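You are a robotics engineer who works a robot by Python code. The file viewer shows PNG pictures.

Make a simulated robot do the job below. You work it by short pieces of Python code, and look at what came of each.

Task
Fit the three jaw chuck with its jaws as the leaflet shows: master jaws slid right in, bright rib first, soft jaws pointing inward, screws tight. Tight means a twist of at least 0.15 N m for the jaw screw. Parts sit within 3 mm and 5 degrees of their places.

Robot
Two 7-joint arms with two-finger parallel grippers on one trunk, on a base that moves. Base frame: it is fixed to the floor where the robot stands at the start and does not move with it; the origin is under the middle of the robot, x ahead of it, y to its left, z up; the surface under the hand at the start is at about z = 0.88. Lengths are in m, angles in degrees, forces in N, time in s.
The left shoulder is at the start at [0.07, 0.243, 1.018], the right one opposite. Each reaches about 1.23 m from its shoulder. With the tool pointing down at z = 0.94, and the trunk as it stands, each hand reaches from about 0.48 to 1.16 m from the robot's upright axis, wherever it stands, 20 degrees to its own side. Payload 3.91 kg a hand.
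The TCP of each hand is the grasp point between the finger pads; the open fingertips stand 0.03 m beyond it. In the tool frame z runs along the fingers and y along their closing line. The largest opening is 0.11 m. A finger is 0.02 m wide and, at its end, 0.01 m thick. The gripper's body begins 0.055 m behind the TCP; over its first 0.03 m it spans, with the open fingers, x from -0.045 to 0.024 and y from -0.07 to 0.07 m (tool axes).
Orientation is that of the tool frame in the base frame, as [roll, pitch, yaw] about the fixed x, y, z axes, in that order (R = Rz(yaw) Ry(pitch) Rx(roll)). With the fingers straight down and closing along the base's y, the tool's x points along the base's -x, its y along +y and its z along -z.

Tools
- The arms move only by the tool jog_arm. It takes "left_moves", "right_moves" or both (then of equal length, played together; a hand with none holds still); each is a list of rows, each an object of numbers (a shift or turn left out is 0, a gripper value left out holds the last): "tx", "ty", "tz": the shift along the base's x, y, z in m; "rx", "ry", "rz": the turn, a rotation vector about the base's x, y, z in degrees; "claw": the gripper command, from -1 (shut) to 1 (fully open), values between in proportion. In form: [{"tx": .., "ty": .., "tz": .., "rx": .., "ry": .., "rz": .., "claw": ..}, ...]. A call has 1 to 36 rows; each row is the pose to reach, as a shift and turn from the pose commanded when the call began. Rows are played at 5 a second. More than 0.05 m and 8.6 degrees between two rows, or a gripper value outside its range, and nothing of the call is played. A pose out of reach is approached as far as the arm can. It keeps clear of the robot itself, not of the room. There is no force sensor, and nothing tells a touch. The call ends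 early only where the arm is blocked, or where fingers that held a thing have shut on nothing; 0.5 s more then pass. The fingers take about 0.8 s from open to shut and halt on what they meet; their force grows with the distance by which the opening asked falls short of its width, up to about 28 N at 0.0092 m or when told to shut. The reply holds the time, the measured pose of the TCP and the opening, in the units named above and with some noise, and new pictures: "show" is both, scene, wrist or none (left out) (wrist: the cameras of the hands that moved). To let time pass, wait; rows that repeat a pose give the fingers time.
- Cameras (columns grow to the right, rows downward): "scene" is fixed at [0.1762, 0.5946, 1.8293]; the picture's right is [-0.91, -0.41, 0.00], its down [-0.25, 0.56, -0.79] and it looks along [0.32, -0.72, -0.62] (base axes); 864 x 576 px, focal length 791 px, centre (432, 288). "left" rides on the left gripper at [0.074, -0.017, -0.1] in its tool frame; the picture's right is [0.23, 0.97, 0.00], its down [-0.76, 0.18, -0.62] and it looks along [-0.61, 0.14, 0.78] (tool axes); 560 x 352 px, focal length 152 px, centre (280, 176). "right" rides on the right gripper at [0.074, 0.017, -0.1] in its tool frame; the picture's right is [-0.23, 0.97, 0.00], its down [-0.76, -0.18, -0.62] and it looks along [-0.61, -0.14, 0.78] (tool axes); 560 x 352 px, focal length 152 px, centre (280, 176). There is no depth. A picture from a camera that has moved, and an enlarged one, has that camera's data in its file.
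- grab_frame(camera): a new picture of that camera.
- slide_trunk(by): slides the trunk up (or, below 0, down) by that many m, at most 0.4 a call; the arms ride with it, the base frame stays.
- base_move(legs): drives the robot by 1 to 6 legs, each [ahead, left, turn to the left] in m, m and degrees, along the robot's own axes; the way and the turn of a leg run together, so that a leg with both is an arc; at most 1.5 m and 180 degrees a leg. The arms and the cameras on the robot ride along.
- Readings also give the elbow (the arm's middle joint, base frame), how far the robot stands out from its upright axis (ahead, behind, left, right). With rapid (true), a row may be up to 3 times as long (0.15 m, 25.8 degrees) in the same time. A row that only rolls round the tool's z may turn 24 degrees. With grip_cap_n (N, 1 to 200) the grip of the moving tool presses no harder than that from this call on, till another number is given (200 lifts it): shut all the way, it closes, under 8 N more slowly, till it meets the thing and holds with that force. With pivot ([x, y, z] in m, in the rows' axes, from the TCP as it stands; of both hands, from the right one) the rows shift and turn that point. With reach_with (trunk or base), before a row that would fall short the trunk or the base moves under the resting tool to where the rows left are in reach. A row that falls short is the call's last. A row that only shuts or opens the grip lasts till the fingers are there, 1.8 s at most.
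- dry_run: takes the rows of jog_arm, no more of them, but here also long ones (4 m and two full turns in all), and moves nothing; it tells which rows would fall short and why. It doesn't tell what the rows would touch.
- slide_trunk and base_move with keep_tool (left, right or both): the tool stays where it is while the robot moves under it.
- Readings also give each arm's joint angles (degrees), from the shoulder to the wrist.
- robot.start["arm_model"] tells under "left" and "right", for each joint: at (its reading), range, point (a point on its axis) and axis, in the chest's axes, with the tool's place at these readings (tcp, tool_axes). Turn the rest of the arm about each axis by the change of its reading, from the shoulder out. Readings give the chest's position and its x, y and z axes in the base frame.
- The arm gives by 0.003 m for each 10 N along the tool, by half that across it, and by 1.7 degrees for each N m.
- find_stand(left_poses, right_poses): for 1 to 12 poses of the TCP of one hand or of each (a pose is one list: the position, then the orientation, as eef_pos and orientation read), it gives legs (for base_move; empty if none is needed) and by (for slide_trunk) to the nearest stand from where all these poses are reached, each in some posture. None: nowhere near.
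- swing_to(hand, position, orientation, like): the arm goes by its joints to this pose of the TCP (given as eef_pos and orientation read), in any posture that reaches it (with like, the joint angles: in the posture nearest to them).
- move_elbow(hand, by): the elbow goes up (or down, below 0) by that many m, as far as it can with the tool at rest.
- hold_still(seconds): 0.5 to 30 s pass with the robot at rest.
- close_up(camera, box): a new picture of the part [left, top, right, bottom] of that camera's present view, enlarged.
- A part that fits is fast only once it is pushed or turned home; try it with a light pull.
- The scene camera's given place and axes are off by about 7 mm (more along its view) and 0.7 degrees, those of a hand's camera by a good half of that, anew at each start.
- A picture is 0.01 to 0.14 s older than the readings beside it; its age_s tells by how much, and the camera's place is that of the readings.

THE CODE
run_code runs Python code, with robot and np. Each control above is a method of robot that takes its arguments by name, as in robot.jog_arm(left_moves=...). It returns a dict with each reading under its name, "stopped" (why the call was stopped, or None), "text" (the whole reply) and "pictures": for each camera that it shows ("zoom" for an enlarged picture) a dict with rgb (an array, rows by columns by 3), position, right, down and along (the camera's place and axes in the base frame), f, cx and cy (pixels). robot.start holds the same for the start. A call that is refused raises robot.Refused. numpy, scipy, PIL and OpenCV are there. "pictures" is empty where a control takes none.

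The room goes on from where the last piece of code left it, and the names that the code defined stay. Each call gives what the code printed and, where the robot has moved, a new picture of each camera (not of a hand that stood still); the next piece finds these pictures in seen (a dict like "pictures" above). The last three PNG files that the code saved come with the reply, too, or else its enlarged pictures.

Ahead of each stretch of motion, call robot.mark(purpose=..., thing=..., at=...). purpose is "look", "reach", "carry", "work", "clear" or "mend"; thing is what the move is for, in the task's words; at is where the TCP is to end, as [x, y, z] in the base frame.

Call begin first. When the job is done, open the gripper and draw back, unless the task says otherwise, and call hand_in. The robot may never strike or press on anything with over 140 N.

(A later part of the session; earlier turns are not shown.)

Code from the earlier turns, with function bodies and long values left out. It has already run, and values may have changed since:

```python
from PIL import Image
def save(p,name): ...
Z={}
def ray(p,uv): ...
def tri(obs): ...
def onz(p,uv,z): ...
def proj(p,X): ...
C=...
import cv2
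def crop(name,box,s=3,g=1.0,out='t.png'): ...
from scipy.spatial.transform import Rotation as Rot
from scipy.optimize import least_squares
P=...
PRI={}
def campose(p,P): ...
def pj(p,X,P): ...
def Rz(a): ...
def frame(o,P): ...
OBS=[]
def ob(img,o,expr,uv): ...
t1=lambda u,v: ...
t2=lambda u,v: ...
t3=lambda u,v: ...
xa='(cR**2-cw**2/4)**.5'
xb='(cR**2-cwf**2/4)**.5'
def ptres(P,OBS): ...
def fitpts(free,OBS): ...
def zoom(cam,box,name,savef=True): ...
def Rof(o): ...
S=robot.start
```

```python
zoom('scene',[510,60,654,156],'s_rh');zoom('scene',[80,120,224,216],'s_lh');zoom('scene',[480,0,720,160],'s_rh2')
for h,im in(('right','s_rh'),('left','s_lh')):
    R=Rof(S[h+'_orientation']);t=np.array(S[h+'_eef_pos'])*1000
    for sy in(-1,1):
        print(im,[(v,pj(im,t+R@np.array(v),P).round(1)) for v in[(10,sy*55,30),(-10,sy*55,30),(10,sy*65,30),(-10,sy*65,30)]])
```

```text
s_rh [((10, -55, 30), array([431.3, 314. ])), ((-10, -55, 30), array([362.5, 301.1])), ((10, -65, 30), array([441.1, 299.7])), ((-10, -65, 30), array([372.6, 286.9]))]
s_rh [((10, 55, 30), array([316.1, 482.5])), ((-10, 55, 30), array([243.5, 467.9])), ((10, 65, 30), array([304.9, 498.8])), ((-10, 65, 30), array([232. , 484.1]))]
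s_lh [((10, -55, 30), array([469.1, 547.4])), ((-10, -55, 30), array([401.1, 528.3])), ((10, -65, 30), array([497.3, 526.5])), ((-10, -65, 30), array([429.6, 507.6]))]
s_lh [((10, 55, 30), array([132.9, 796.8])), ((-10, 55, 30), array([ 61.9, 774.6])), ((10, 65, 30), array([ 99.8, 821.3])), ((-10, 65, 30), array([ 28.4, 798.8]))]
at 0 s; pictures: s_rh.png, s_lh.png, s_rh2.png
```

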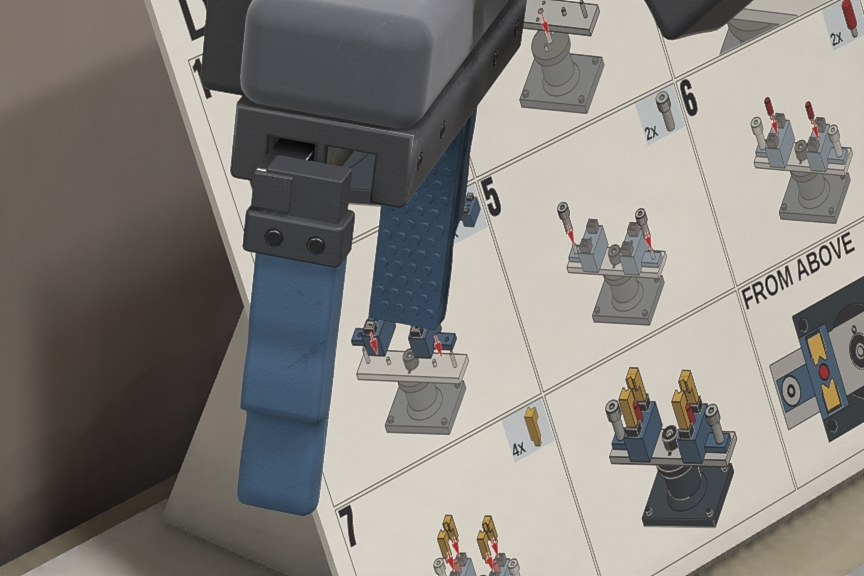

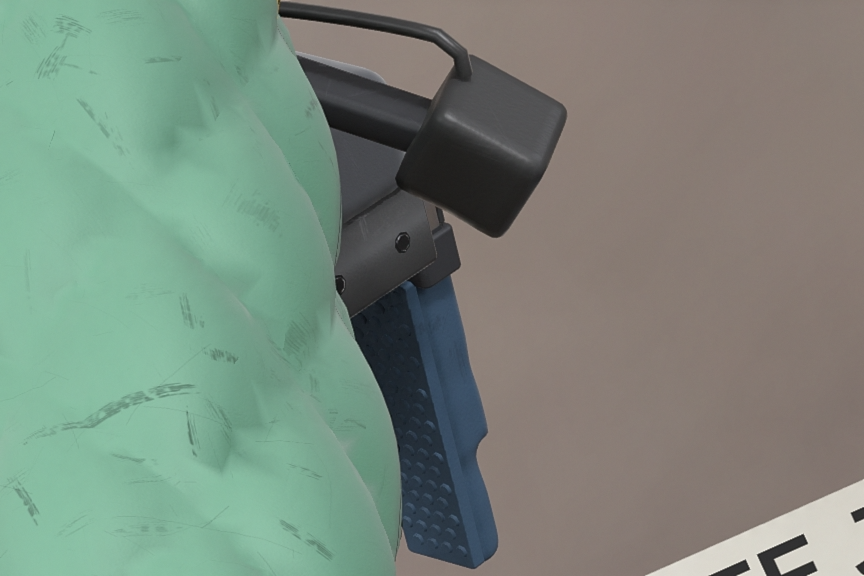

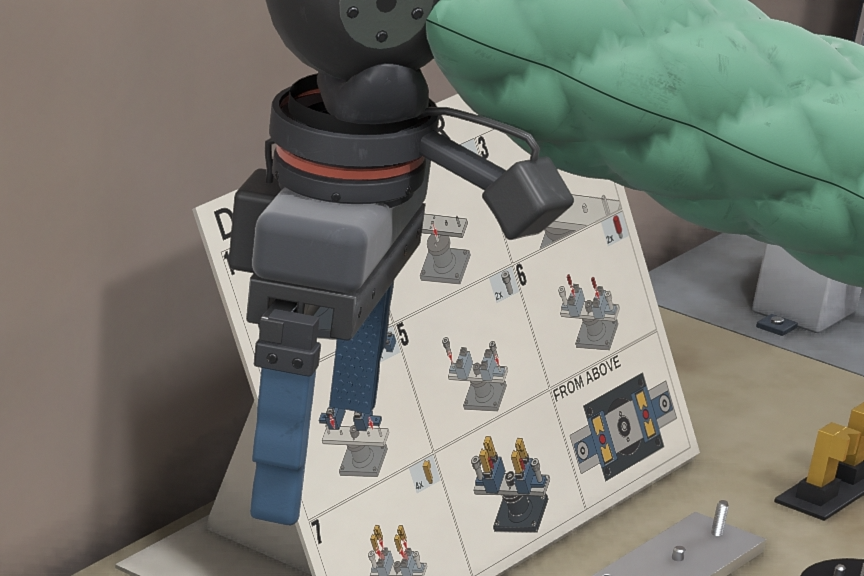

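```python
TF={}
def frame(o,P):
    if o in TF:return TF[o]
    if o[0] in 'MS':return np.array([P[o+'x'],P[o+'y'],P.get(o+'z',P['zt'])]),Rz(P[o+'a'])
    if o[0]=='C':return np.array([P['cx'],P['cy'],P['cz']]),Rz(P['ca']+120*int(o[1]))
def meas(r,h):return np.array(r[h+'_eef_pos'])*1000,Rof(r[h+'_orientation'])
TF['Tr0']=meas(S,'right');TF['Tl0']=meas(S,'left')
for h in('right','left'):
    t,R=meas(S,h);p=Z[h+'0'];print(h,R.T@(p['position']*1000-t),R.T@p['right'],R.T@p['down'],R.T@p['along'])
P.update(fw=10.,fz=30.,fy=55.);PRI.update(fw=(10,.5),fz=(30,1),fy=(55,.5))
for im,o,e,uv in[('rf1','Tr0','fw,-fy,fz',(318,54)),('rf1','Tr0','-fw,-fy,fz',(353,119)),('rf2','Tr0','fw,fy,fz',(104,47)),('rf2','Tr0','-fw,fy,fz',(104,119)),
 ('lf1','Tl0','fw,-fy,fz',(424,47)),('lf1','Tl0','-fw,-fy,fz',(424,123)),('lf2','Tl0','fw,fy,fz',(125,46)),('lf2','Tl0','-fw,fy,fz',(93,108)),
 ('s_rh','Tr0','fw,-fy,fz',(439,330)),('s_rh','Tr0','-fw,-fy,fz',(369,318)),('s_lh','Tl0','fw,-fy,fz',(474,569)),('s_lh','Tl0','-fw,-fy,fz',(406,549))]:ob(im,o,e,uv)
fitpts([k for k in P if k not in('mrh','cr','cri')],OBS)
def rayc(p,uv):
    if isinstance(p,str):p=Z[p]
    o,R=campose(p,P);d=R@np.array([(uv[0]-p['cx'])/p['f'],(uv[1]-p['cy'])/p['f'],1]);return o,d/np.linalg.norm(d)
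def tri(obs):
    A=np.zeros((3,3));b=np.zeros(3);rs=[]
    for p,uv in obs:
        o,d=rayc(p,uv);M=np.eye(3)-np.outer(d,d);A+=M;b+=M@o;rs.append((o,M))
    x=np.linalg.solve(A,b)
    return x.round(2),[round(float(np.linalg.norm(M@(x-o))),2) for o,M in rs]
def onz(p,uv,z):
    o,d=rayc(p,uv);return (o+d*(z-o[2])/d[2]).round(2)
print('leaflet',onz('scene0',(421,287),P['zt']),onz('scene0',(236,399),P['zt']),tri([('scene0',(156,229)),('lf1',(310,98))]))
print('S3',onz('r_scr',(255,268),P['zt']+41),onz('r_scr',(260,288),P['zt']+27))
for k in C:print(k,*tri(C[k]))
```

```text
right [ 73.6434  17.9283 -99.9716] [-0.2267  0.974  -0.0009] [-0.7605 -0.1775 -0.6246] [-0.6084 -0.141   0.7809]
left [ 73.7    -18.6529 -99.4657] [0.2283 0.9736 0.0024] [-0.7619  0.1803 -0.6221] [-0.6061  0.1403  0.783 ]
zt=879.64±1.46, mL=54.52±0.16, mW=19.92±0.21, mH=33.76±0.15, mWf=27.95±0.15, mHf=7.29±0.18, mc=2.28±0.14, mxh=24.90±0.18, mr0=36.82±0.18, mr1=46.93±0.20, sL=69.01±0.23, sW=29.61±0.13, sH1=26.78±0.20, sH2=41.03±0.24, sxs=36.43±0.17, sxh=24.94±0.21, scx=8.14±0.22, swn=7.92±0.27, sHl=4.81±0.28, sWi=20.32±0.37, cR=80.00±0.10, cw=20.84±0.17, cwf=28.58±0.25, cd1=14.12±0.20, cd2=21.87±0.25, cx=558.58±0.36, cy=-361.07±0.56, cz=963.21±1.26, ca=159.37±0.09, M1x=575.09±0.51, M1y=-144.72±0.75, M1a=-120.36±0.17, M2x=747.22±0.62, M2y=-66.36±0.74, M2a=-58.35±0.36, M3x=645.72±0.58, M3y=-552.06±1.03, M3a=2.63±0.22, S1x=632.44±0.59, S1y=-40.93±0.70, S1a=-116.95±0.18, S2x=631.98±0.67, S2y=-666.46±1.19, S2a=-42.05±0.19, scene0=-1.16±2.16, scene1=-1.13±1.51, scene2=5.40±1.03, scene3=-0.26±0.06, scene4=-0.14±0.09, scene5=-0.12±0.03, right0=-0.25±0.46, right1=3.80±0.72, right2=-3.17±1.24, right3=-0.10±0.08, right4=-0.25±0.15, right5=0.04±0.07, left0=-2.27±0.81, left1=0.58±0.87, left2=-1.12±1.30, left3=-0.01±0.21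, left4=-0.14±0.27, left5=0.03±0.10, fw=9.91±0.08, fz=30.58±1.11, fy=56.20±0.36
rms 0.6628384942133343 [('s_left2', 'M1', 'mL-mc,-mW/2,mH', array([ 2.8, -0.8])), ('s_left2', 'M1', 'mL-mc,mW/2,mH', array([ 2.2, -1.1])), ('s_scr', 'M3', 'mL-mc,mW/2,mH', array([-2.4, -1. ])), ('s_scr', 'M3', 'mL-mc,-mW/2,mH', array([-2. , -0.9])), ('s_left', 'M2', '0,mW/2,mH', array([-2.1, -0.3])), ('s_left', 'M2', 'mL,-mW/2+mc,mH', array([-2.2,  1.1])), ('lf2', 'Tl0', '-fw,fy,fz', array([-1.8, -0.1]))]
leaflet [ 696.84 -496.12  879.64] [ 847.13 -101.31  879.64] (array([ 986.99, -162.15, 1138.84]), [3.95, 3.95])
S3 [ 774.89 -597.71  920.64] [ 818.33 -598.71  906.64]
hub [ 557.98 -360.7   963.48] [0.53, 0.53]
cA1 [ 480.73 -342.95  963.29] [0.02, 0.02]
cA2 [ 488.02 -323.44  962.89] [0.15, 0.15]
cB1 [ 561.  -441.   963.3] [0.18, 0.18]
cC1 [ 613.22 -302.49  963.33] [0.18, 0.18]
bolt1 [ 506.64 -246.94  894.83] [0.36, 0.36]
scr1 [ 583.92 -605.97  921.39] [0.24, 0.24]
scr2 [ 569.79 -643.22  921.13] [0.25, 0.25]
scr3 [ 555.66 -680.93  921.08] [0.37, 0.37]
m3hole [ 670.69 -550.78  913.46] [0.0, 0.0]
s2hole [ 650.54 -683.07  906.36] [0.05, 0.05]
m1hole [ 562.79 -166.27  913.59] [0.22, 0.22]
m2hole [760.33 -87.48 913.42] [0.07, 0.07]
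key6 [ 427.89 -577.37  895.12] [0.0, 0.0]
tray1 [ 352.66 -625.01  882.12] [0.09, 0.09]
tray2 [ 394.45 -513.55  881.7 ] [0.14, 0.14]
tray3 [ 468.6  -541.59  881.61] [0.08, 0.08]
keyend [ 415.24 -622.13  888.25] [0.54, 0.54]
keytip [ 414.1  -524.98  886.22] [0.51, 0.51]
bar1 [ 358.06 -610.8   891.9 ] [0.02, 0.02]
at 0 s; pictures: none, as the robot has not moved
```

```python
from scipy.spatial.transform import Slerp
def Rd(psi):return Rz(psi)@np.diag([1.,-1,-1])
CMD={h:[*meas(S,h),110.] for h in('left','right')}
CMD['right'][1]=Rd(180);CMD['left'][1]=Rd(180)
LAST=[S];LOG=[]
def rv(R):return np.degrees(Rot.from_matrix(R).as_rotvec())
def Rv(v):return Rot.from_rotvec(np.radians(v)).as_matrix()
def path(h,wps,v=42.,w=7.8,blend=30.,n=None,start=None):
    W=[start or CMD[h]]
    for q in wps:
        q=list(q)+[None]*(3-len(q));W.append([W[-1][i] if q[i] is None else (np.array(q[i],float) if i<2 else float(q[i])) for i in range(3)])
    segs=[]
    for a,b in zip(W,W[1:]):
        d=np.linalg.norm(b[0]-a[0]);r=rv(b[1]@a[1].T);segs.append((d,r,max(d/v,np.linalg.norm(r)/w,1e-3)))
    def at(u):
        i=min(int(u),len(segs)-1);f=u-i;a,b=W[i],W[i+1]
        return a[0]+f*(b[0]-a[0]),Rv(f*segs[i][1])@a[1],a[2]+f*(b[2]-a[2])
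    def mix(a,b,f):return a[0]+f*(b[0]-a[0]),Rv(f*rv(b[1]@a[1].T))@a[1],a[2]+f*(b[2]-a[2])
    D=[];u0=0
    for i in range(1,len(W)):
        if i<len(W)-1:
            ua=i-min(.45,blend/max(segs[i-1][0],1e-6));ub=i+min(.45,blend/max(segs[i][0],1e-6))
            D+=[at(u) for u in np.linspace(u0,ua,30)]
            A,B,Cc=at(ua),at(i),at(ub);D+=[mix(mix(A,B,f),mix(B,Cc,f),f) for f in np.linspace(0,1,20)[1:-1]];u0=ub
        else:D+=[at(u) for u in np.linspace(u0,i,30)]
    s=np.concatenate([[0],np.cumsum([max(np.linalg.norm(b[0]-a[0])/v,np.linalg.norm(rv(b[1]@a[1].T))/w,1e-7) for a,b in zip(D,D[1:])])])
    N=n or int(np.ceil(s[-1]+min(2.5,1+s[-1])));ta=min(2.5 if n is None else max(2.5,N-s[-1]),N/2)
    tt=np.linspace(0,N,N*40+1);vel=np.minimum(1,np.minimum(tt,N-tt)/ta);cs=np.cumsum(vel);cs=cs/cs[-1]*s[-1]
    out=[]
    for k in range(1,N+1):
        x=np.interp(cs[k*40],s,np.arange(len(s)));i=min(int(x),len(D)-2);out.append(mix(D[i],D[i+1],x-i))
    return out
def torows(h,poses):
    p0,R0,_=CMD[h];rows=[]
    for p,R,g in poses:
        t=(p-p0)/1000;r=rv(R@R0.T)
        rows.append(dict(tx=float(t[0]),ty=float(t[1]),tz=float(t[2]),rx=float(r[0]),ry=float(r[1]),rz=float(r[2]),claw=float(np.clip(g/55-1,-1,1))))
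    return rows
def report(r,hs):
    for h in hs:
        t,R=meas(r,h);print(h,'t',r['time_s'],'pos',t.round(1),'err',(t-CMD[h][0]).round(1),'rerr',rv(R@CMD[h][1].T).round(2),'open',round(r[h+'_opening']*1000,1),'J',r[h+'_joint angles'],'stopped',r['stopped'])
def play(quiet=False,**kw):
    hp={h:kw.pop(h) for h in('left','right') if h in kw};n=len(next(iter(hp.values())))
    for i in range(0,n,36):
        r=robot.jog_arm(**{h+'_moves':torows(h,q[i:i+36]) for h,q in hp.items()},**kw);LAST[0]=r;LOG.append(r)
        for h,q in hp.items():CMD[h]=list(q[i:i+36][-1])
        if r['stopped']:print(r['text']);report(r,hp);raise RuntimeError('stopped')
    if not quiet:report(r,hp)
    return r
def dry(**hp):
    n=len(next(iter(hp.values())));idx=np.unique(np.linspace(0,n-1,min(n,36)).round().astype(int))
    r=robot.dry_run(**{h+'_moves':torows(h,[q[i] for i in idx]) for h,q in hp.items()});print(n,r['text']);return r
def mark(pur,thing,at):robot.mark(purpose=pur,thing=thing,at=[float(a)/1000 for a in at])
def loc(o,v):t,R=frame(o,P);return t+R@np.array(v,float)
g=loc('M3',(26.5,0,100))
q=path('right',[(g+[-30,0,90],Rd(P['M3a']+180),46),(g,)],blend=60)
dry(right=q)
mark('reach','master jaw',loc('M3',(26.5,0,54.5)))
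r=play(right=q);print(r['text'])
```

```text
11 every row is in reach
right t 3.4 pos [ 673.1 -549.7  981.9] err [0.9 1.1 2.3] rerr [ 0.01 -0.2  -0.23] open 47.1 J [-18.4, 121.7, 14.3, 106.3, 117.2, -75.5, 19.6] stopped None
time_s: 3.4
left_eef_pos: [0.9221, -0.043, 1.2527]
left_orientation: [179.8, -0.1, -180.0]
left_opening: 0.1099
left_joint angles: [112.1, 5.2, -76.8, 46.6, -83.6, 115.4, -134.6]
left_elbow: [0.5697, 0.2554, 1.2304]
right_eef_pos: [0.6731, -0.5497, 0.9819]
right_orientation: [180.0, 0.2, -177.6]
right_opening: 0.0471
right_joint angles: [-18.4, 121.7, 14.3, 106.3, 117.2, -75.5, 19.6]
right_elbow: [0.1949, -0.697, 1.2823]
right joints allow a turn about the tool's z of: [170.0, -190.0]
trunk travel left (down, up): [-0.463, 0.477]
robot x, y, heading: [0.0004, -0.0005, 0.0]
stands out: [0.989, 0.27, 0.344, 0.799]
chest position: [0.0089, -0.0036, 1.0177]
chest axes: [[1.0, 0.0001, -0.0094], [0.0, 1.0, 0.0041], [0.0094, -0.0041, 0.9999]]
at 3 s; pictures: scene, right
```

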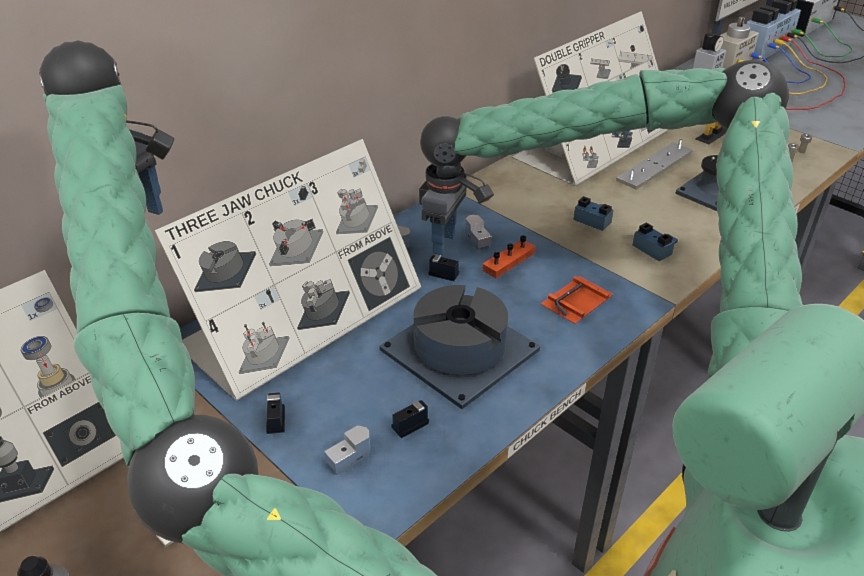

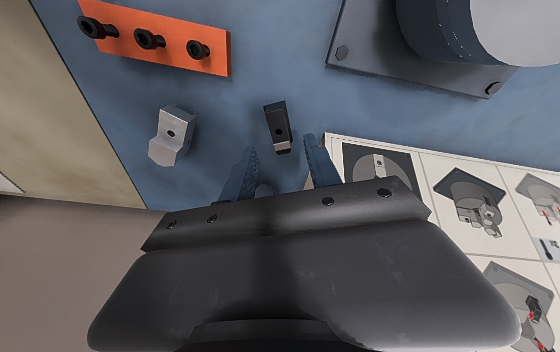

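```python
MOUNT={'left':[],'right':[]}
def stop(name,cams=('right','scene')):
    for c in cams:
        p=robot.grab_frame(camera=c)['pictures'][c];p['cam']=c;Z[name+c]=p;Z['cur'+c]=p
        if c!='scene':
            t,R=meas(LAST[0],c);TF[name+c]=(t,R);Rc=np.stack([p['right'],p['down'],p['along']],1)
            MOUNT[c].append((R.T@(p['position']*1000-t),R.T@Rc))
def zat(cam,X,name,k=6,savef=True):
    p=Z['cur'+cam];H,W=p['rgb'].shape[:2];uv=pj(p,X,P);w,h=W/k,H/k
    x0=np.clip(uv[0]-w/2,0,W-w);y0=np.clip(uv[1]-h/2,0,H-h)
    return zoom(cam,[x0,y0,x0+w,y0+h],name,savef)
def sheet(names,out,cols=2,g=1.0):
    ims=[Z[n]['rgb'] if isinstance(n,str) else n for n in names];H=max(i.shape[0] for i in ims);W=max(i.shape[1] for i in ims)
    rows=-(-len(ims)//cols);o=np.zeros((H*rows,W*cols,3),np.uint8)
    for i,im in enumerate(ims):o[i//cols*H:i//cols*H+im.shape[0],i%cols*W:i%cols*W+im.shape[1]]=im
    Image.fromarray(((o/255.)**g*255).astype(np.uint8)).save(out)
stop('a',('right','scene','left'));print(MOUNT)
zat('right',loc('M3',(27,0,20)),'a_m3',5,0);zat('right',loc('S2',(30,0,20)),'a_s2',5,0);zat('right',(577,-624,915),'a_scr',5,0);zoom('right',[310,20,422,90],'a_pl',0)
zoom('right',[228,115,340,185],'a_f',0);zat('right',(556,-681,915),'a_scr3',5,0)
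sheet(['a_m3','a_s2','a_scr','a_pl','a_f','a_scr3'],'t.png',g=.7)
zat('scene',loc('M3',(27,0,60)),'a_s');print({k:v for k,v in Z['a_m3'].items() if k!='rgb'})
```

```text
{'left': [(array([ 73.6734, -18.8534, -99.338 ]), array([[ 0.2284, -0.7613, -0.6068],
       [ 0.9736,  0.1796,  0.1412],
       [ 0.0015, -0.623 ,  0.7822]]))], 'right': [(array([ 73.9345,  16.3249, -99.5587]), array([[-0.2262, -0.7635, -0.6049],
       [ 0.9741, -0.1765, -0.1415],
       [ 0.0012, -0.6211,  0.7837]]))]}
{'position': array([ 0.5982, -0.5365,  1.0812]), 'right': array([ 0.1852,  0.9827, -0.0004]), 'down': array([ 0.7681, -0.1445,  0.6238]), 'along': array([ 0.613 , -0.1159, -0.7816]), 'f': 762.4, 'cx': 276.5, 'cy': 406.5, 'age_s': 0.036, 'cam': 'right'}
at 3 s; pictures: t.png, a_s.png
```

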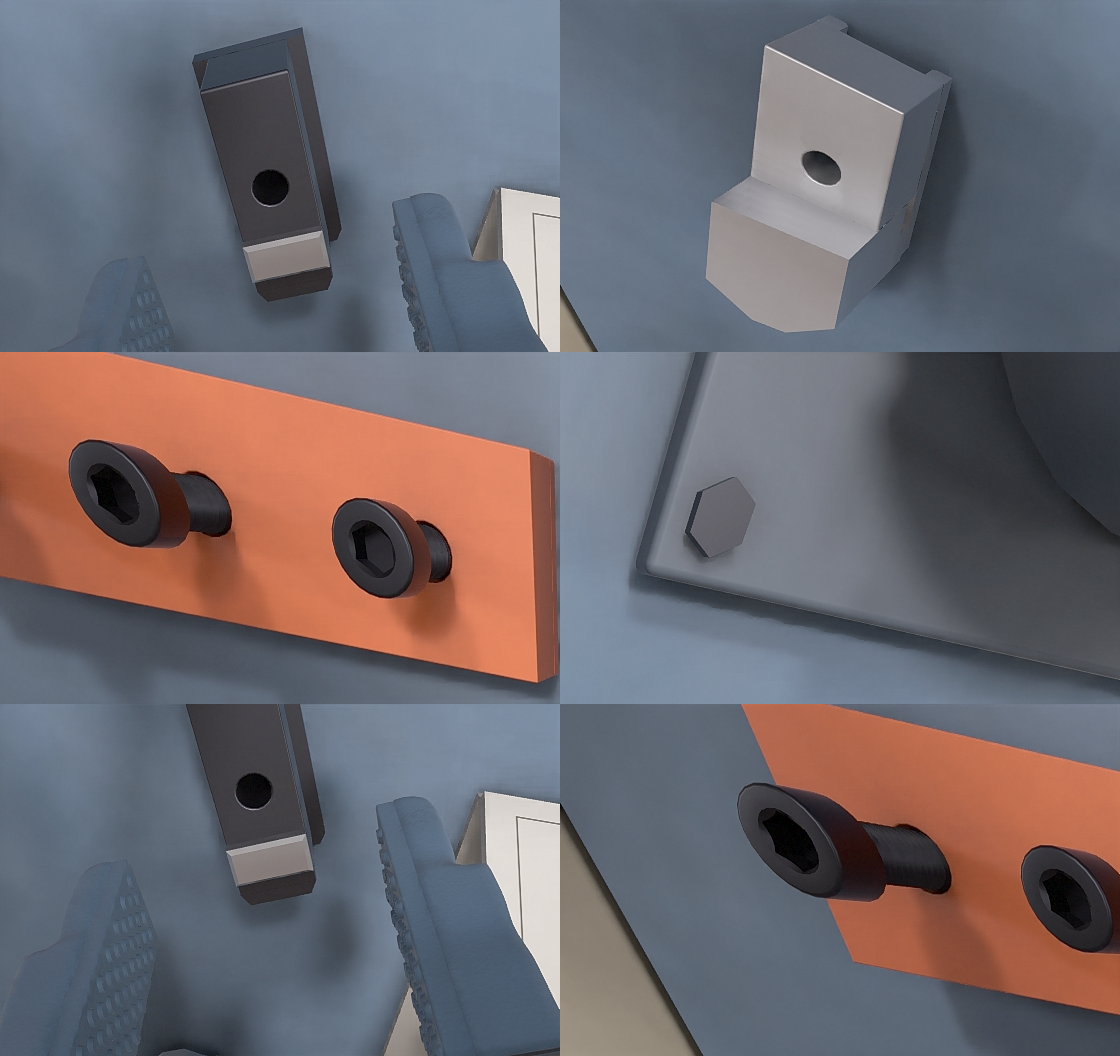

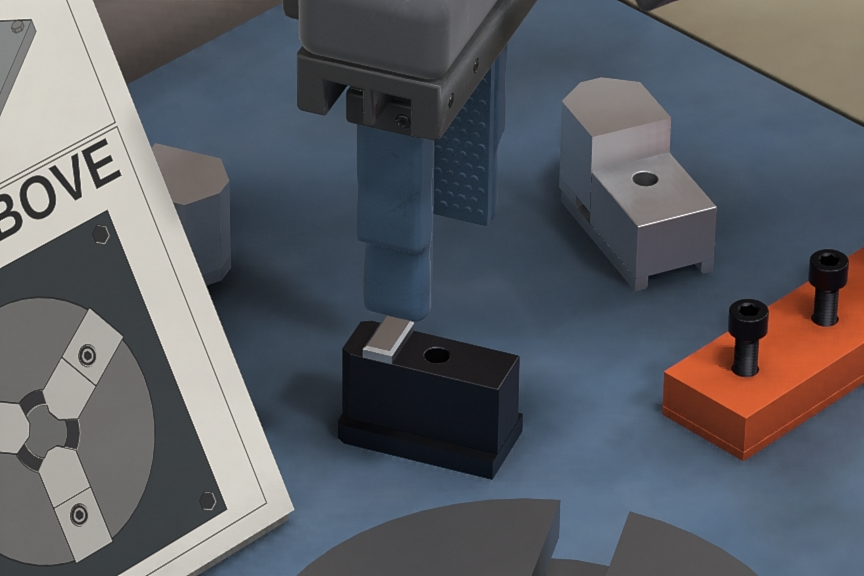

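```python
from scipy.spatial import ConvexHull
from scipy.ndimage import map_coordinates,gaussian_filter
def loop(pts):pts=np.array(pts,float);return np.stack([pts,np.roll(pts,-1,0)],1)
def line(pts):pts=np.array(pts,float);return np.stack([pts[:-1],pts[1:]],1)
def atz(poly,z):poly=np.array(poly,float);return np.c_[poly,np.full(len(poly),z)]
def verts(poly,z0,z1):return np.stack([atz(poly,z0),atz(poly,z1)],1)
def circ(r,n=20,c=(0,0),a0=0,a1=None):
    a=np.radians(np.linspace(a0,a0+360,n,endpoint=False) if a1 is None else np.linspace(a0,a1,n));return np.c_[c[0]+r*np.cos(a),c[1]+r*np.sin(a)]
def pr(poly,z0,z1):return np.vstack([atz(poly,z0),atz(poly,z1)])
def rect(x0,x1,y0,y1):return [(x0,y0),(x1,y0),(x1,y1),(x0,y1)]
P.update(mcy=2.,mc=3.,mhr=4.,shr=4.5,cr=25.,cri=16.,hR=6.5,hH=8.,hS=3.6)
def master(P,sol=False):
    L,c,cy=P['mL'],P['mc'],P['mcy']
    f=lambda w:[(0,-w),(L-c,-w),(L,-w+cy),(L,w-cy),(L-c,w),(0,w)]
    a,b=f(P['mW']/2),f(P['mWf']/2)
    if sol:return [pr(a,0,P['mH']),pr(b,0,P['mHf']),pr(rect(36.3,47.7,-10.6,10.6),P['mH']-1,P['mH']+4.3)]
    return np.vstack([loop(atz(a,P['mH'])),verts(a,P['mHf'],P['mH']),loop(atz(b,0)),loop(atz(b,P['mHf'])),verts(b,0,P['mHf']),loop(atz(circ(P['mhr'],12,(P['mxh'],0)),P['mH']))])
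def soft(P,sol=False):
    L,w,xs,H1,H2,Hl,wi=P['sL'],P['sW']/2,P['sxs'],P['sH1'],P['sH2'],P['sHl'],P['sWi']/2;xc=L-P['scx'];wn=P['swn']/2
    a=rect(0,xs,-w,w);b=[(xs,-w),(xc,-w),(L,-wn),(L,wn),(xc,w),(xs,w)]
    if sol:return [pr(a,Hl,H1),pr(b,Hl,H2),pr(rect(0,xc,wi,w),0,Hl+1),pr(rect(0,xc,-w,-wi),0,Hl+1)]
    return np.vstack([line(atz([(xs,w),(0,w),(0,-w),(xs,-w)],H1)),loop(atz(b,H2)),verts([(0,w),(0,-w)],0,H1),verts([(xs,w),(xs,-w)],H1,H2),verts(b[1:5],Hl,H2),line([(0,w,0),(xc,w,0)]),line([(0,-w,0),(xc,-w,0)]),line([(0,-wi,Hl),(0,wi,Hl)]),line(atz(b[1:5],Hl)),loop(atz(circ(P['shr'],12,(P['sxh'],0)),H1))])
def chuck(P,sol=False):
    R,w,wf,d1,d2,r=P['cR'],P['cw']/2,P['cwf']/2,P['cd1'],P['cd2'],P['cr'];al=np.degrees(np.arcsin(w/R));xa=(R*R-w*w)**.5;xb=(R*R-wf*wf)**.5;xi=(r*r-w*w)**.5
    if sol:
        out=[pr(circ(R,36),-72,-d2),pr(circ(r,24),-d2,0)]
        for k in range(3):
            for ww,z0,z1 in((w,-d1,0),(wf,-d2,-d1)):
                a_=np.degrees(np.arcsin(ww/R));out.append(pr(np.vstack([circ(R,14,a0=a_,a1=120-a_),[(ww/3**.5,ww)]]),z0,z1)@Rz(120*k).T)
        return out
    e=[line(atz(circ(R,28,a0=al,a1=120-al),0))]
    for s in(1,-1):e.append(line([(xi,s*w,0),(xa,s*w,0),(xa,s*w,-d1),(xb,s*wf,-d1),(xb,s*wf,-d2),((R*R-wf*wf/4)**.5,s*wf/2,-d2),(R,0,-d2)]))
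    e=np.vstack(e)
    return np.vstack([e@Rz(120*k).T for k in range(3)]+[loop(atz(circ(r,32),0)),loop(atz(circ(P['cri'],24),0))])
def screw(P,sol=False):
    if sol:return [pr(circ(P['hR'],20),-P['hH'],0),pr(circ(4,12),-38,-7)]
    return np.vstack([loop(atz(circ(P['hR'],20),0)),loop(atz(circ(P['hR'],20),-P['hH'])),loop(atz(circ(P['hS'],6),0))])
MNT={'right':(np.array([74,17,-100.]),np.array([[-.2270,-.7620,-.6064],[.9739,-.1776,-.1413],[0,-.6227,.7825]]))}
MNT['left']=(MNT['right'][0]*[1,-1,1],np.diag([1,-1,1])@MNT['right'][1]@np.diag([-1,1,1]))
def orth(R):U,_,V=np.linalg.svd(R);return U@V
MNT={k:(a,orth(b)) for k,(a,b) in MNT.items()}
ST={}
def regstop(name,c,p,r):
    Rc=orth(np.stack([p['right'],p['down'],p['along']],1));R=Rc@MNT[c][1].T;t=p['position']*1000-R@MNT[c][0]
    ST[name+c]=dict(t=t,R=R,read=meas(r,c),open=r[c+'_opening']*1000,cam=c,cmd=list(CMD[c]))
    for i in range(6):P[f'{name}{c}_{i}']=0.;PRI[f'{name}{c}_{i}']=(0,.5 if i<3 else .15)
def toolpose(s,P):
    d=np.array([P[f'{s}_{i}'] for i in range(6)]);return ST[s]['t']+d[:3],Rv(d[3:])@ST[s]['R']
def campose(p,P):
    c=p['cam']
    if c=='scene':o=np.array(p['position'])*1000;Rc=RSC
    else:t,R=toolpose(p['stop']+c,P);o=t+R@MNT[c][0];Rc=R@MNT[c][1]
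    d=np.array([P[f'{c}{i}'] for i in range(6)])
    return o+Rc@d[:3],Rc@Rv(d[3:])
RSC=orth(np.stack([Z['scene0'][k] for k in('right','down','along')],1))
for k,p in Z.items():p['stop']='a' if k.startswith(('a','cur')) else '0'
for c in('left','right'):regstop('0',c,Z[c+'0'],S);regstop('a',c,Z['a'+c],LAST[0])
CUR=['a'];OBJ={};WORLD=[];STATE={}
def newobj(n,model,pose,hand=None):
    OBJ[n]=(model,hand)
    for k,v in zip(('x','y','z','a','u','v'),pose):
        if v is not None:P[n+k]=float(v)
def frame(o,P,s=None):
    if o in TF:return TF[o]
    if o in('C0','C1','C2','c'):return np.array([P['cx'],P['cy'],P['cz']]),Rz(P['ca']+120*int(o[1:] or 0))
    t=np.array([P[o+'x'],P[o+'y'],P.get(o+'z',P['zt'])]);R=Rz(P[o+'a'])
    if o+'u' in P:R=R@Rv([P[o+'u'],P[o+'v'],0])
    h=OBJ[o][1]
    if h:
        T,RT=toolpose((s or CUR[0])+h,P);return T+RT@t,RT@np.diag([1.,-1,-1])@R
    return t,R
for n in('M1','M2','M3'):OBJ[n]=(master,None)
for n in('S1','S2'):OBJ[n]=(soft,None)
OBJ['c']=(chuck,None);newobj('S3',soft,(828,-598,None,180))
for i,xy in enumerate([(583.9,-606),(569.8,-643.2),(555.7,-680.9)]):newobj(f'B{i+1}',screw,(*xy,921,0))
WORLD[:]=list(OBJ);STATE['0']=list(WORLD);STATE['a']=list(WORLD)
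def stop(name,cams=('right','scene','left')):
    CUR[0]=name;STATE[name]=list(WORLD)
    for c in cams:
        p=robot.grab_frame(camera=c)['pictures'][c];p['cam']=c;p['stop']=name;Z[name+c]=p;Z['cur'+c]=p
        if c!='scene':regstop(name,c,p,LAST[0])
def zoom(cam,box,name,savef=False):
    r=robot.close_up(camera=cam,box=[float(b) for b in box]); p=r['pictures']['zoom']; p['cam']=cam;p['stop']=CUR[0]; Z[name]=p
    if savef: save(p,name+'.png')
    return p
def solids(s):
    out=[]
    for o in STATE[s]:
        t,R=frame(o,P,s);out+=[ConvexHull(v@R.T+t).equations for v in OBJ[o][0](P,True)]
    for h in('left','right'):
        if s+h in ST:
            t,R=toolpose(s+h,P);g=ST[s+h]['open']/2
            for v in(pr(rect(-11.5,11.5,g-.8,g+12),-55,31.5),pr(rect(-11.5,11.5,-g-12,-g+.8),-55,31.5),pr(rect(-12.5,12.5,g,g+18),-55,3),pr(rect(-12.5,12.5,-g-18,-g),-55,3),pr(rect(-24,24,-60,60),-130,-55)):out.append(ConvexHull(v@R.T+t).equations)
    return out
def visible(X,o,sols):
    D=o-X;D/=np.linalg.norm(D,axis=1)[:,None];vis=np.ones(len(X),bool);dist=np.linalg.norm(o-X,axis=1)
    for E in sols:
        num=-(X@E[:,:3].T+E[:,3]+.25);den=D@E[:,:3].T;den[np.abs(den)<1e-9]=1e-9;T=num/den
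        tin=np.where(den<0,T,-1e9).max(1);tout=np.where(den>0,T,1e9).min(1);vis&=~((np.maximum(tin,0)<tout)&(tin<dist))
    return vis
def samples(img,o,step=7):
    p=Z[img];t,R=frame(o,P,p['stop']);E=OBJ[o][0](P)@R.T+t;uv=pj(p,E,P);ln=np.linalg.norm(uv[:,1]-uv[:,0],axis=1)
    n=np.clip((ln/step).round().astype(int),1,60);idx=np.repeat(np.arange(len(E)),n);fr=np.concatenate([(np.arange(k)+.5)/k for k in n])
    X=E[idx,0]+(E[idx,1]-E[idx,0])*fr[:,None];U=pj(p,X,P);T=(uv[:,1]-uv[:,0])[idx]/np.maximum(ln[idx,None],1e-6);H,W=p['rgb'].shape[:2];oc,Rc=campose(p,P)
    ok=(U[:,0]>4)&(U[:,0]<W-4)&(U[:,1]>4)&(U[:,1]<H-4)&((X-oc)@Rc[:,2]>5)
    if 'mask' in p:ok&=p['mask'](U)
    ok[ok]=visible(X[ok],oc,solids(p['stop'])) if ok.any() else False
    return idx[ok],fr[ok],U[ok],T[ok]
def match(img,o,rng):
    p=Z[img];idx,fr,U,T=samples(img,o)
    if not len(U):return None
    if 'g' not in p:p['g']=gaussian_filter((p['rgb']/255.)**.8*255,(.7,.7,0)).astype(np.float32)
    N=np.c_[-T[:,1],T[:,0]];s=np.arange(-rng-1,rng+1.01,.5);tt=np.arange(-2,3.)
    Q=U[:,None,None]+N[:,None,None]*s[None,:,None,None]+T[:,None,None]*tt[None,None,:,None]-.5
    pf=np.stack([map_coordinates(p['g'][...,c],[Q[...,1],Q[...,0]],order=1,mode='nearest').mean(2) for c in range(3)],-1)
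    G=np.linalg.norm(pf[:,2:]-pf[:,:-2],axis=-1);s=s[1:-1];pk=np.zeros_like(G,bool);pk[:,1:-1]=(G[:,1:-1]>=G[:,:-2])&(G[:,1:-1]>=G[:,2:])
    k=(np.sqrt(G)*pk*np.exp(-.5*(s/(rng*.8))**2)).argmax(1).clip(1,len(s)-2);i=np.arange(len(U));a,b,c=G[i,k-1],G[i,k],G[i,k+1]
    d=s[k]+.25*(a-c)/np.minimum(a-2*b+c,-1e-6);ok=(b>5)&pk[i,k]
    return (img,o,idx[ok],fr[ok],(U+N*d[:,None])[ok],N[ok],np.minimum(1,b[ok]/20))
def eres(Q,Ms):
    cache={};fc={};out=[]
    for img,o,idx,fr,U,N,w in Ms:
        p=Z[img];m=OBJ[o][0]
        if m not in cache:cache[m]=m(Q)
        E=cache[m];t,R=frame(o,Q,p['stop']);X=(E[idx,0]+(E[idx,1]-E[idx,0])*fr[:,None])@R.T+t
        out.append(((pj(p,X,Q)-U)*N).sum(1)*w)
    return out
def efit(pairs,free,rngs=(10,5,3),verbose=True,extra=None,sig=2.):
    for rng in rngs:
        Ms=[m for m in(match(i,o,rng) for i,o in pairs) if m is not None and len(m[2])];sc=max(.7,rng/4)
        def f(x):
            Q=dict(P);Q.update(zip(free,x+x0));r=np.concatenate(eres(Q,Ms));r=np.sign(r)*sc*np.sqrt(np.log1p((r/sc)**2))/sig
            return np.concatenate([r,[(Q[k]-PRI[k][0])/PRI[k][1] for k in free if k in PRI],x/30,extra(Q) if extra else []])
        x0=np.array([P[k] for k in free])
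        def jac(x):
            f0=f(x);return np.stack([(f(x+1e-3*e)-f0)/1e-3 for e in np.eye(len(x))],1)
        s=least_squares(f,x0*0,jac=jac,method='lm',max_nfev=8);P.update(zip(free,map(float,s.x+x0)))
    if verbose:
        sd=np.sqrt(np.diag(np.linalg.pinv(s.jac.T@s.jac)));print(', '.join(f'{k}={P[k]:.2f}±{e:.2f}' for k,e in zip(free,sd)))
        print([(m[0],m[1],len(r),round(float(np.median(np.abs(r))),2)) for m,r in zip(Ms,eres(P,Ms))])
def overlay(img,objs=None,g=.7):
    p=Z[img];im=((p['rgb']/255.)**g*255).astype(np.uint8).copy()
    for o in objs or STATE[p['stop']]:
        for u in samples(img,o,5)[2]:im[int(u[1]),int(u[0])]=(0,255,0)
    return im
def ks(o,s='xya'):return [o+k for k in s]
def k6(s):return [f'{s}{i}' for i in range(6)]
PAIRS=[('s_chuck','c'),('r_chuck2','c'),('s_left2','M1'),('s_left','M2'),('s_left','S1'),('s_scr','M3'),('s_scr','S2'),('r_scr2','M3'),('r_scr2','S2'),('r_left','M1'),('r_left','M2'),('r_left','S1')]
efit([('a_m3','M3'),('a_s2','S2')],k6('aright_'),(14,8,4))
PAIRS+=[('a_m3','M3'),('a_s2','S2')]
DIMS='mL mW mH mWf mHf mc mcy mxh mhr sL sW sH1 sH2 sxs sxh scx swn shr cR cw cwf cd1 cd2 cr cri'.split()
import time;t0=time.time()
efit(PAIRS,DIMS+['zt','cx','cy','cz','ca']+sum([ks(o) for o in('M1','M2','M3','S1','S2')],[])+k6('scene')+k6('right')+k6('0right_')+k6('aright_'),(5,3));print(time.time()-t0)
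sheet([overlay(i) for i in('a_m3','a_s2','r_chuck2','r_left','a_scr','r_scr')],'t.png');sheet([overlay('s_chuck')],'t2.png',1)
```

```text
aright_0=0.55±0.18, aright_1=1.55±0.13, aright_2=0.60±0.21, aright_3=0.08±0.08, aright_4=0.04±0.11, aright_5=0.08±0.05
[('a_m3', 'M3', 207, 0.4), ('a_s2', 'S2', 222, 0.64)]
mL=55.10±0.19, mW=19.90±0.12, mH=33.65±0.15, mWf=28.12±0.12, mHf=7.43±0.25, mc=3.36±0.26, mcy=2.00±0.23, mxh=25.02±0.17, mhr=4.29±0.10, sL=69.04±0.27, sW=30.06±0.11, sH1=26.60±0.16, sH2=41.00±0.19, sxs=36.48±0.16, sxh=24.95±0.17, scx=7.92±0.26, swn=7.87±0.73, shr=4.54±0.10, cR=80.12±0.20, cw=20.67±0.12, cwf=28.73±0.91, cd1=13.97±0.61, cd2=22.04±0.28, cr=25.13±0.10, cri=16.03±0.12, zt=877.64±2.89, cx=556.06±2.37, cy=-361.26±2.05, cz=961.55±2.83, ca=159.02±0.10, M1x=573.77±2.38, M1y=-145.01±2.15, M1a=-120.47±0.26, M2x=746.16±2.50, M2y=-67.55±2.24, M2a=-58.41±0.18, M3x=642.18±2.44, M3y=-552.98±2.10, M3a=2.22±0.20, S1x=631.75±2.42, S1y=-41.63±2.24, S1a=-117.28±0.22, S2x=627.89±2.46, S2y=-667.33±2.17, S2a=-42.32±0.17, scene0=-4.08±2.45, scene1=0.66±2.26, scene2=5.62±3.83, scene3=-0.25±0.04, scene4=0.09±0.06, scene5=0.07±0.07, right0=-0.25±2.01, right1=1.10±1.93, right2=-3.94±3.08, right3=0.02±0.12, right4=-0.32±0.12, right5=0.20±0.11, 0right_0=0.03±0.44, 0right_1=-0.19±0.44, 0right_2=0.07±0.46, 0right_3=-0.11±0.11, 0right_4=0.07±0.11, 0right_5=-0.12±0.10, aright_0=-0.05±0.44, aright_1=0.16±0.44, aright_2=0.03±0.46, aright_3=0.03±0.11, aright_4=-0.03±0.13, aright_5=-0.06±0.11
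[('s_chuck', 'c', 514, 0.18), ('r_chuck2', 'c', 359, 0.11), ('s_left2', 'M1', 197, 0.14), ('s_left', 'M2', 206, 0.18), ('s_left', 'S1', 227, 0.17), ('s_scr', 'M3', 139, 0.13), ('s_scr', 'S2', 136, 0.17), ('r_scr2', 'M3', 97, 0.13), ('r_scr2', 'S2', 93, 0.12), ('r_left', 'M1', 92, 0.17), ('r_left', 'M2', 71, 0.12), ('r_left', 'S1', 77, 0.28), ('a_m3', 'M3', 209, 0.38), ('a_s2', 'S2', 221, 0.16)]
2.495119333267212
at 3 s; pictures: t.png, t2.png
```

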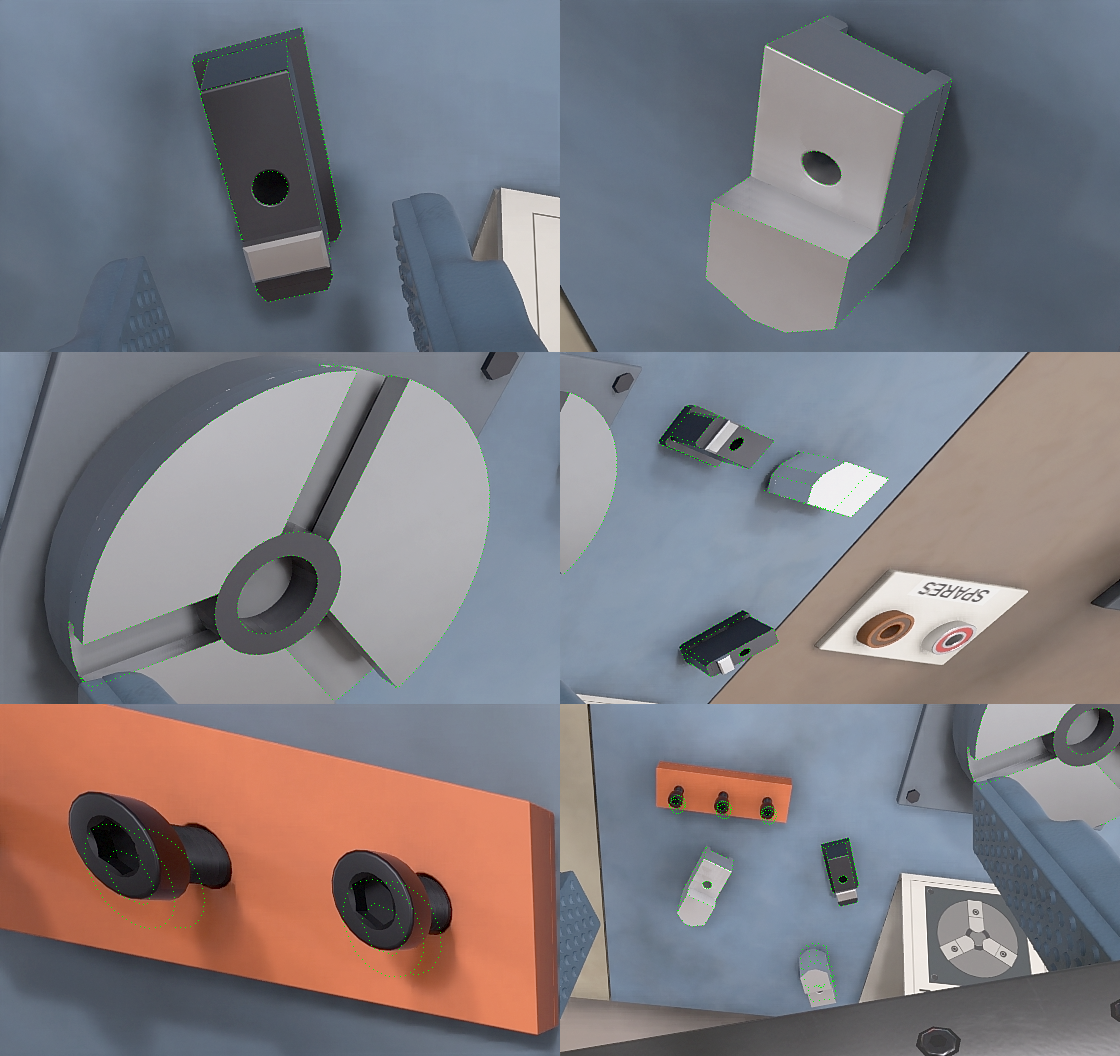

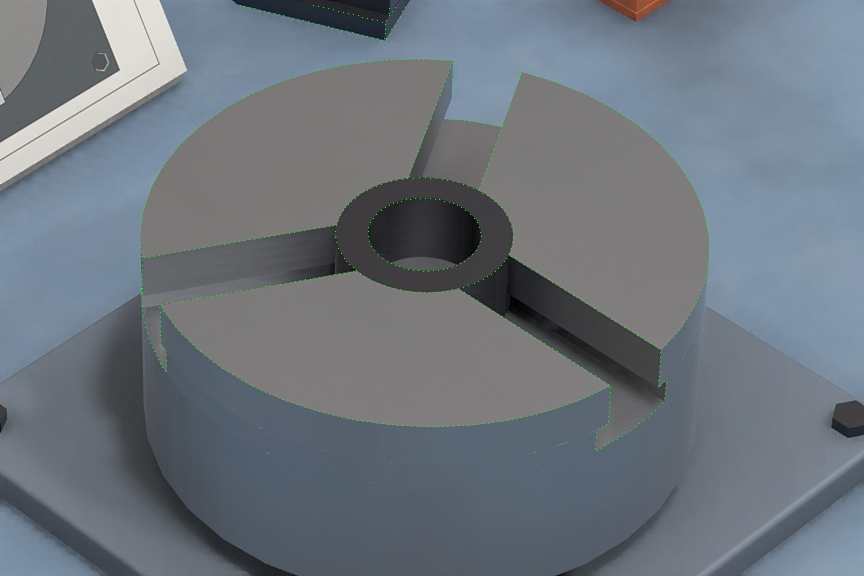

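```python
P.update(mL=55.,mW=20.,mH=33.7,mWf=28.,mHf=7.4,mc=3.4,mcy=2.,mxh=25.,mhr=4.3,sL=69.,sW=30.,sH1=26.8,sH2=41.,sxs=36.5,sxh=25.,scx=8.,swn=8.,shr=4.5,cR=80.,cw=20.6,cwf=28.6,cd1=14.,cd2=22.,cr=25.05,cri=16.,sHl=5.,sWi=20.6)
P['fy']=1.;PRI['fy']=(.5,.7);PRI['fz']=(30,.5)
FO=[('rf1','right',1,-1,(318,54)),('rf1','right',-1,-1,(353,119)),('rf2','right',1,1,(104,47)),('rf2','right',-1,1,(104,119)),
 ('lf1','left',1,-1,(424,47)),('lf1','left',-1,-1,(424,123)),('lf2','left',1,1,(125,46)),('lf2','left',-1,1,(93,108)),
 ('s_rh','right',1,-1,(439,330)),('s_rh','right',-1,-1,(369,318)),('s_lh','left',1,-1,(474,569)),('s_lh','left',-1,-1,(406,549)),
 ('a_f','right',1,-1,(127,157)),('a_f','right',-1,-1,(156,230)),('a_f','right',1,1,(377,100)),('a_s','right',1,-1,(487,225))]
def fres(Q):
    out=[]
    for im,h,sx,sy,uv in FO:
        s=Z[im]['stop']+h;t,R=toolpose(s,Q);out.append(pj(im,t+R@[sx*Q['fw'],sy*(ST[s]['open']/2+Q['fy']),Q['fz']],Q)-uv)
    return np.ravel(out)/1.5
FREE=['zt','cx','cy','cz','ca','fw','fy','fz']+sum([ks(o) for o in('M1','M2','M3','S1','S2')],[])+k6('scene')+k6('right')+k6('left')+k6('0right_')+k6('0left_')+k6('aright_')
efit(PAIRS,FREE,(3,),extra=fres);print(fres(P).round(1))
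for s in ST:
    t,R=toolpose(s,P);print(s,t.round(1),(ST[s]['read'][0]-ST[s]['t']).round(2),rv(ST[s]['read'][1]@ST[s]['R'].T).round(2))
t,R=toolpose('aright',P);print(frame('M3',P)[1].T@(t-frame('M3',P)[0]),rv(R@Rd(P['M3a']+180).T))
```

```text
zt=879.74±0.70, cx=559.48±0.46, cy=-361.15±0.38, cz=963.55±0.68, ca=159.06±0.08, fw=9.67±0.10, fy=1.14±0.19, fz=30.25±0.48, M1x=576.99±0.61, M1y=-145.23±0.43, M1a=-120.39±0.25, M2x=748.82±0.70, M2y=-67.75±0.47, M2a=-58.40±0.17, M3x=645.48±0.43, M3y=-552.61±0.40, M3a=2.25±0.18, S1x=634.71±0.69, S1y=-41.84±0.44, S1a=-117.12±0.18, S2x=631.26±0.45, S2y=-666.77±0.44, S2a=-42.32±0.15, scene0=-8.09±1.40, scene1=-0.84±0.90, scene2=8.19±0.88, scene3=-0.22±0.03, scene4=0.13±0.05, scene5=0.00±0.05, right0=0.88±0.33, right1=4.97±0.45, right2=-3.09±0.62, right3=-0.02±0.11, right4=-0.27±0.11, right5=0.12±0.09, left0=-4.21±0.65, left1=0.29±0.65, left2=-0.49±0.78, left3=0.02±0.21, left4=-0.13±0.21, left5=-0.05±0.15, 0right_0=-0.22±0.38, 0right_1=-0.22±0.41, 0right_2=-0.30±0.40, 0right_3=-0.10±0.10, 0right_4=0.09±0.11, 0right_5=-0.19±0.09, 0left_0=0.43±0.43, 0left_1=0.37±0.43, 0left_2=0.11±0.44, 0left_3=0.01±0.15, 0left_4=-0.03±0.15, 0left_5=0.04±0.15, aright_0=-0.45±0.38, aright_1=-0.11±0.39, aright_2=0.15±0.38, aright_3=0.08±0.11, aright_4=0.04±0.12, aright_5=-0.12±0.10
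[('s_chuck', 'c', 511, 0.2), ('r_chuck2', 'c', 359, 0.15), ('s_left2', 'M1', 198, 0.21), ('s_left', 'M2', 204, 0.17), ('s_left', 'S1', 226, 0.16), ('s_scr', 'M3', 141, 0.27), ('s_scr', 'S2', 135, 0.22), ('r_scr2', 'M3', 97, 0.16), ('r_scr2', 'S2', 91, 0.12), ('r_left', 'M1', 92, 0.16), ('r_left', 'M2', 72, 0.32), ('r_left', 'S1', 78, 0.25), ('a_m3', 'M3', 210, 0.34), ('a_s2', 'S2', 220, 0.17)]
[ 0.3 -0.7 -0.  -0.6 -0.1 -0.4 -0.  -1.6  0.1  0.5 -0.5 -0.3  0.6  0.3 -0.7 -0.6 -1.6 -0.5  0.4 -0.9 -0.1 -0.5  0.9  0.5 -0.2 -1.1  0.9  3.8 -0.4
  0.2 -0.1  0.8]
0left [ 923.1  -44.9 1252.2] [-0.26  1.8   0.6 ] [ 0.14 -0.01 -0.08]
aleft [ 922.5  -44.9 1252.1] [-0.37  1.88  0.64] [ 0.08  0.04 -0.08]
0right [ 465.9 -574.4 1260.4] [-0.62 -0.98 -0.16] [-0.02  0.15 -0.02]
aright [ 672.5 -550.5  981.5] [0.11 0.7  0.59] [ 0.05 -0.12 -0.05]
[ 27.1279   1.0398 101.7186] [ 0.0374 -0.0381  0.0759]
at 3 s; pictures: none, as the robot has not moved
```

```python
OFF={'right':np.array([.6,.7,2.0]),'left':np.zeros(3)}
print(toolpose('aright',P)[0]-CMD['right'][0])
def go(h,wps,**kw):
    pk={k:kw.pop(k) for k in('v','w','blend','n','start') if k in kw}
    return path(h,[(None if q[0] is None else np.array(q[0],float)-OFF[h],*q[1:]) for q in wps],**pk)
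def grip(h,g,q=None):
    c=q[-1] if q else CMD[h];return (q or [])+[(c[0],c[1],g)]
g=loc('M3',(26.5,0,54.4))
q=go('right',[(g,Rd(P['M3a']+180),34)],v=20)
r=play(right=grip('right',0,q))
stop('b');zat('right',loc('M3',(15,0,20)),'b_m3',3.5,0);zat('right',loc('S2',(30,0,20)),'b_s2',3.5,0);zat('scene',loc('M3',(27,0,40)),'b_s',6,0)
sheet([overlay('b_m3'),overlay('b_s2')],'t.png');sheet([overlay('b_s')],'t2.png',1)
```

```text
[0.3561 0.3417 1.8195]
right t 5.0 pos [ 670.2 -548.   949.2] err [-1.2  4.3 17.1] rerr [0.28 0.41 0.04] open 0.0 J [-20.7, 121.6, 13.1, 106.9, 116.3, -72.6, 19.9] stopped None
at 5 s; pictures: scene, right, t.png, t2.png
```

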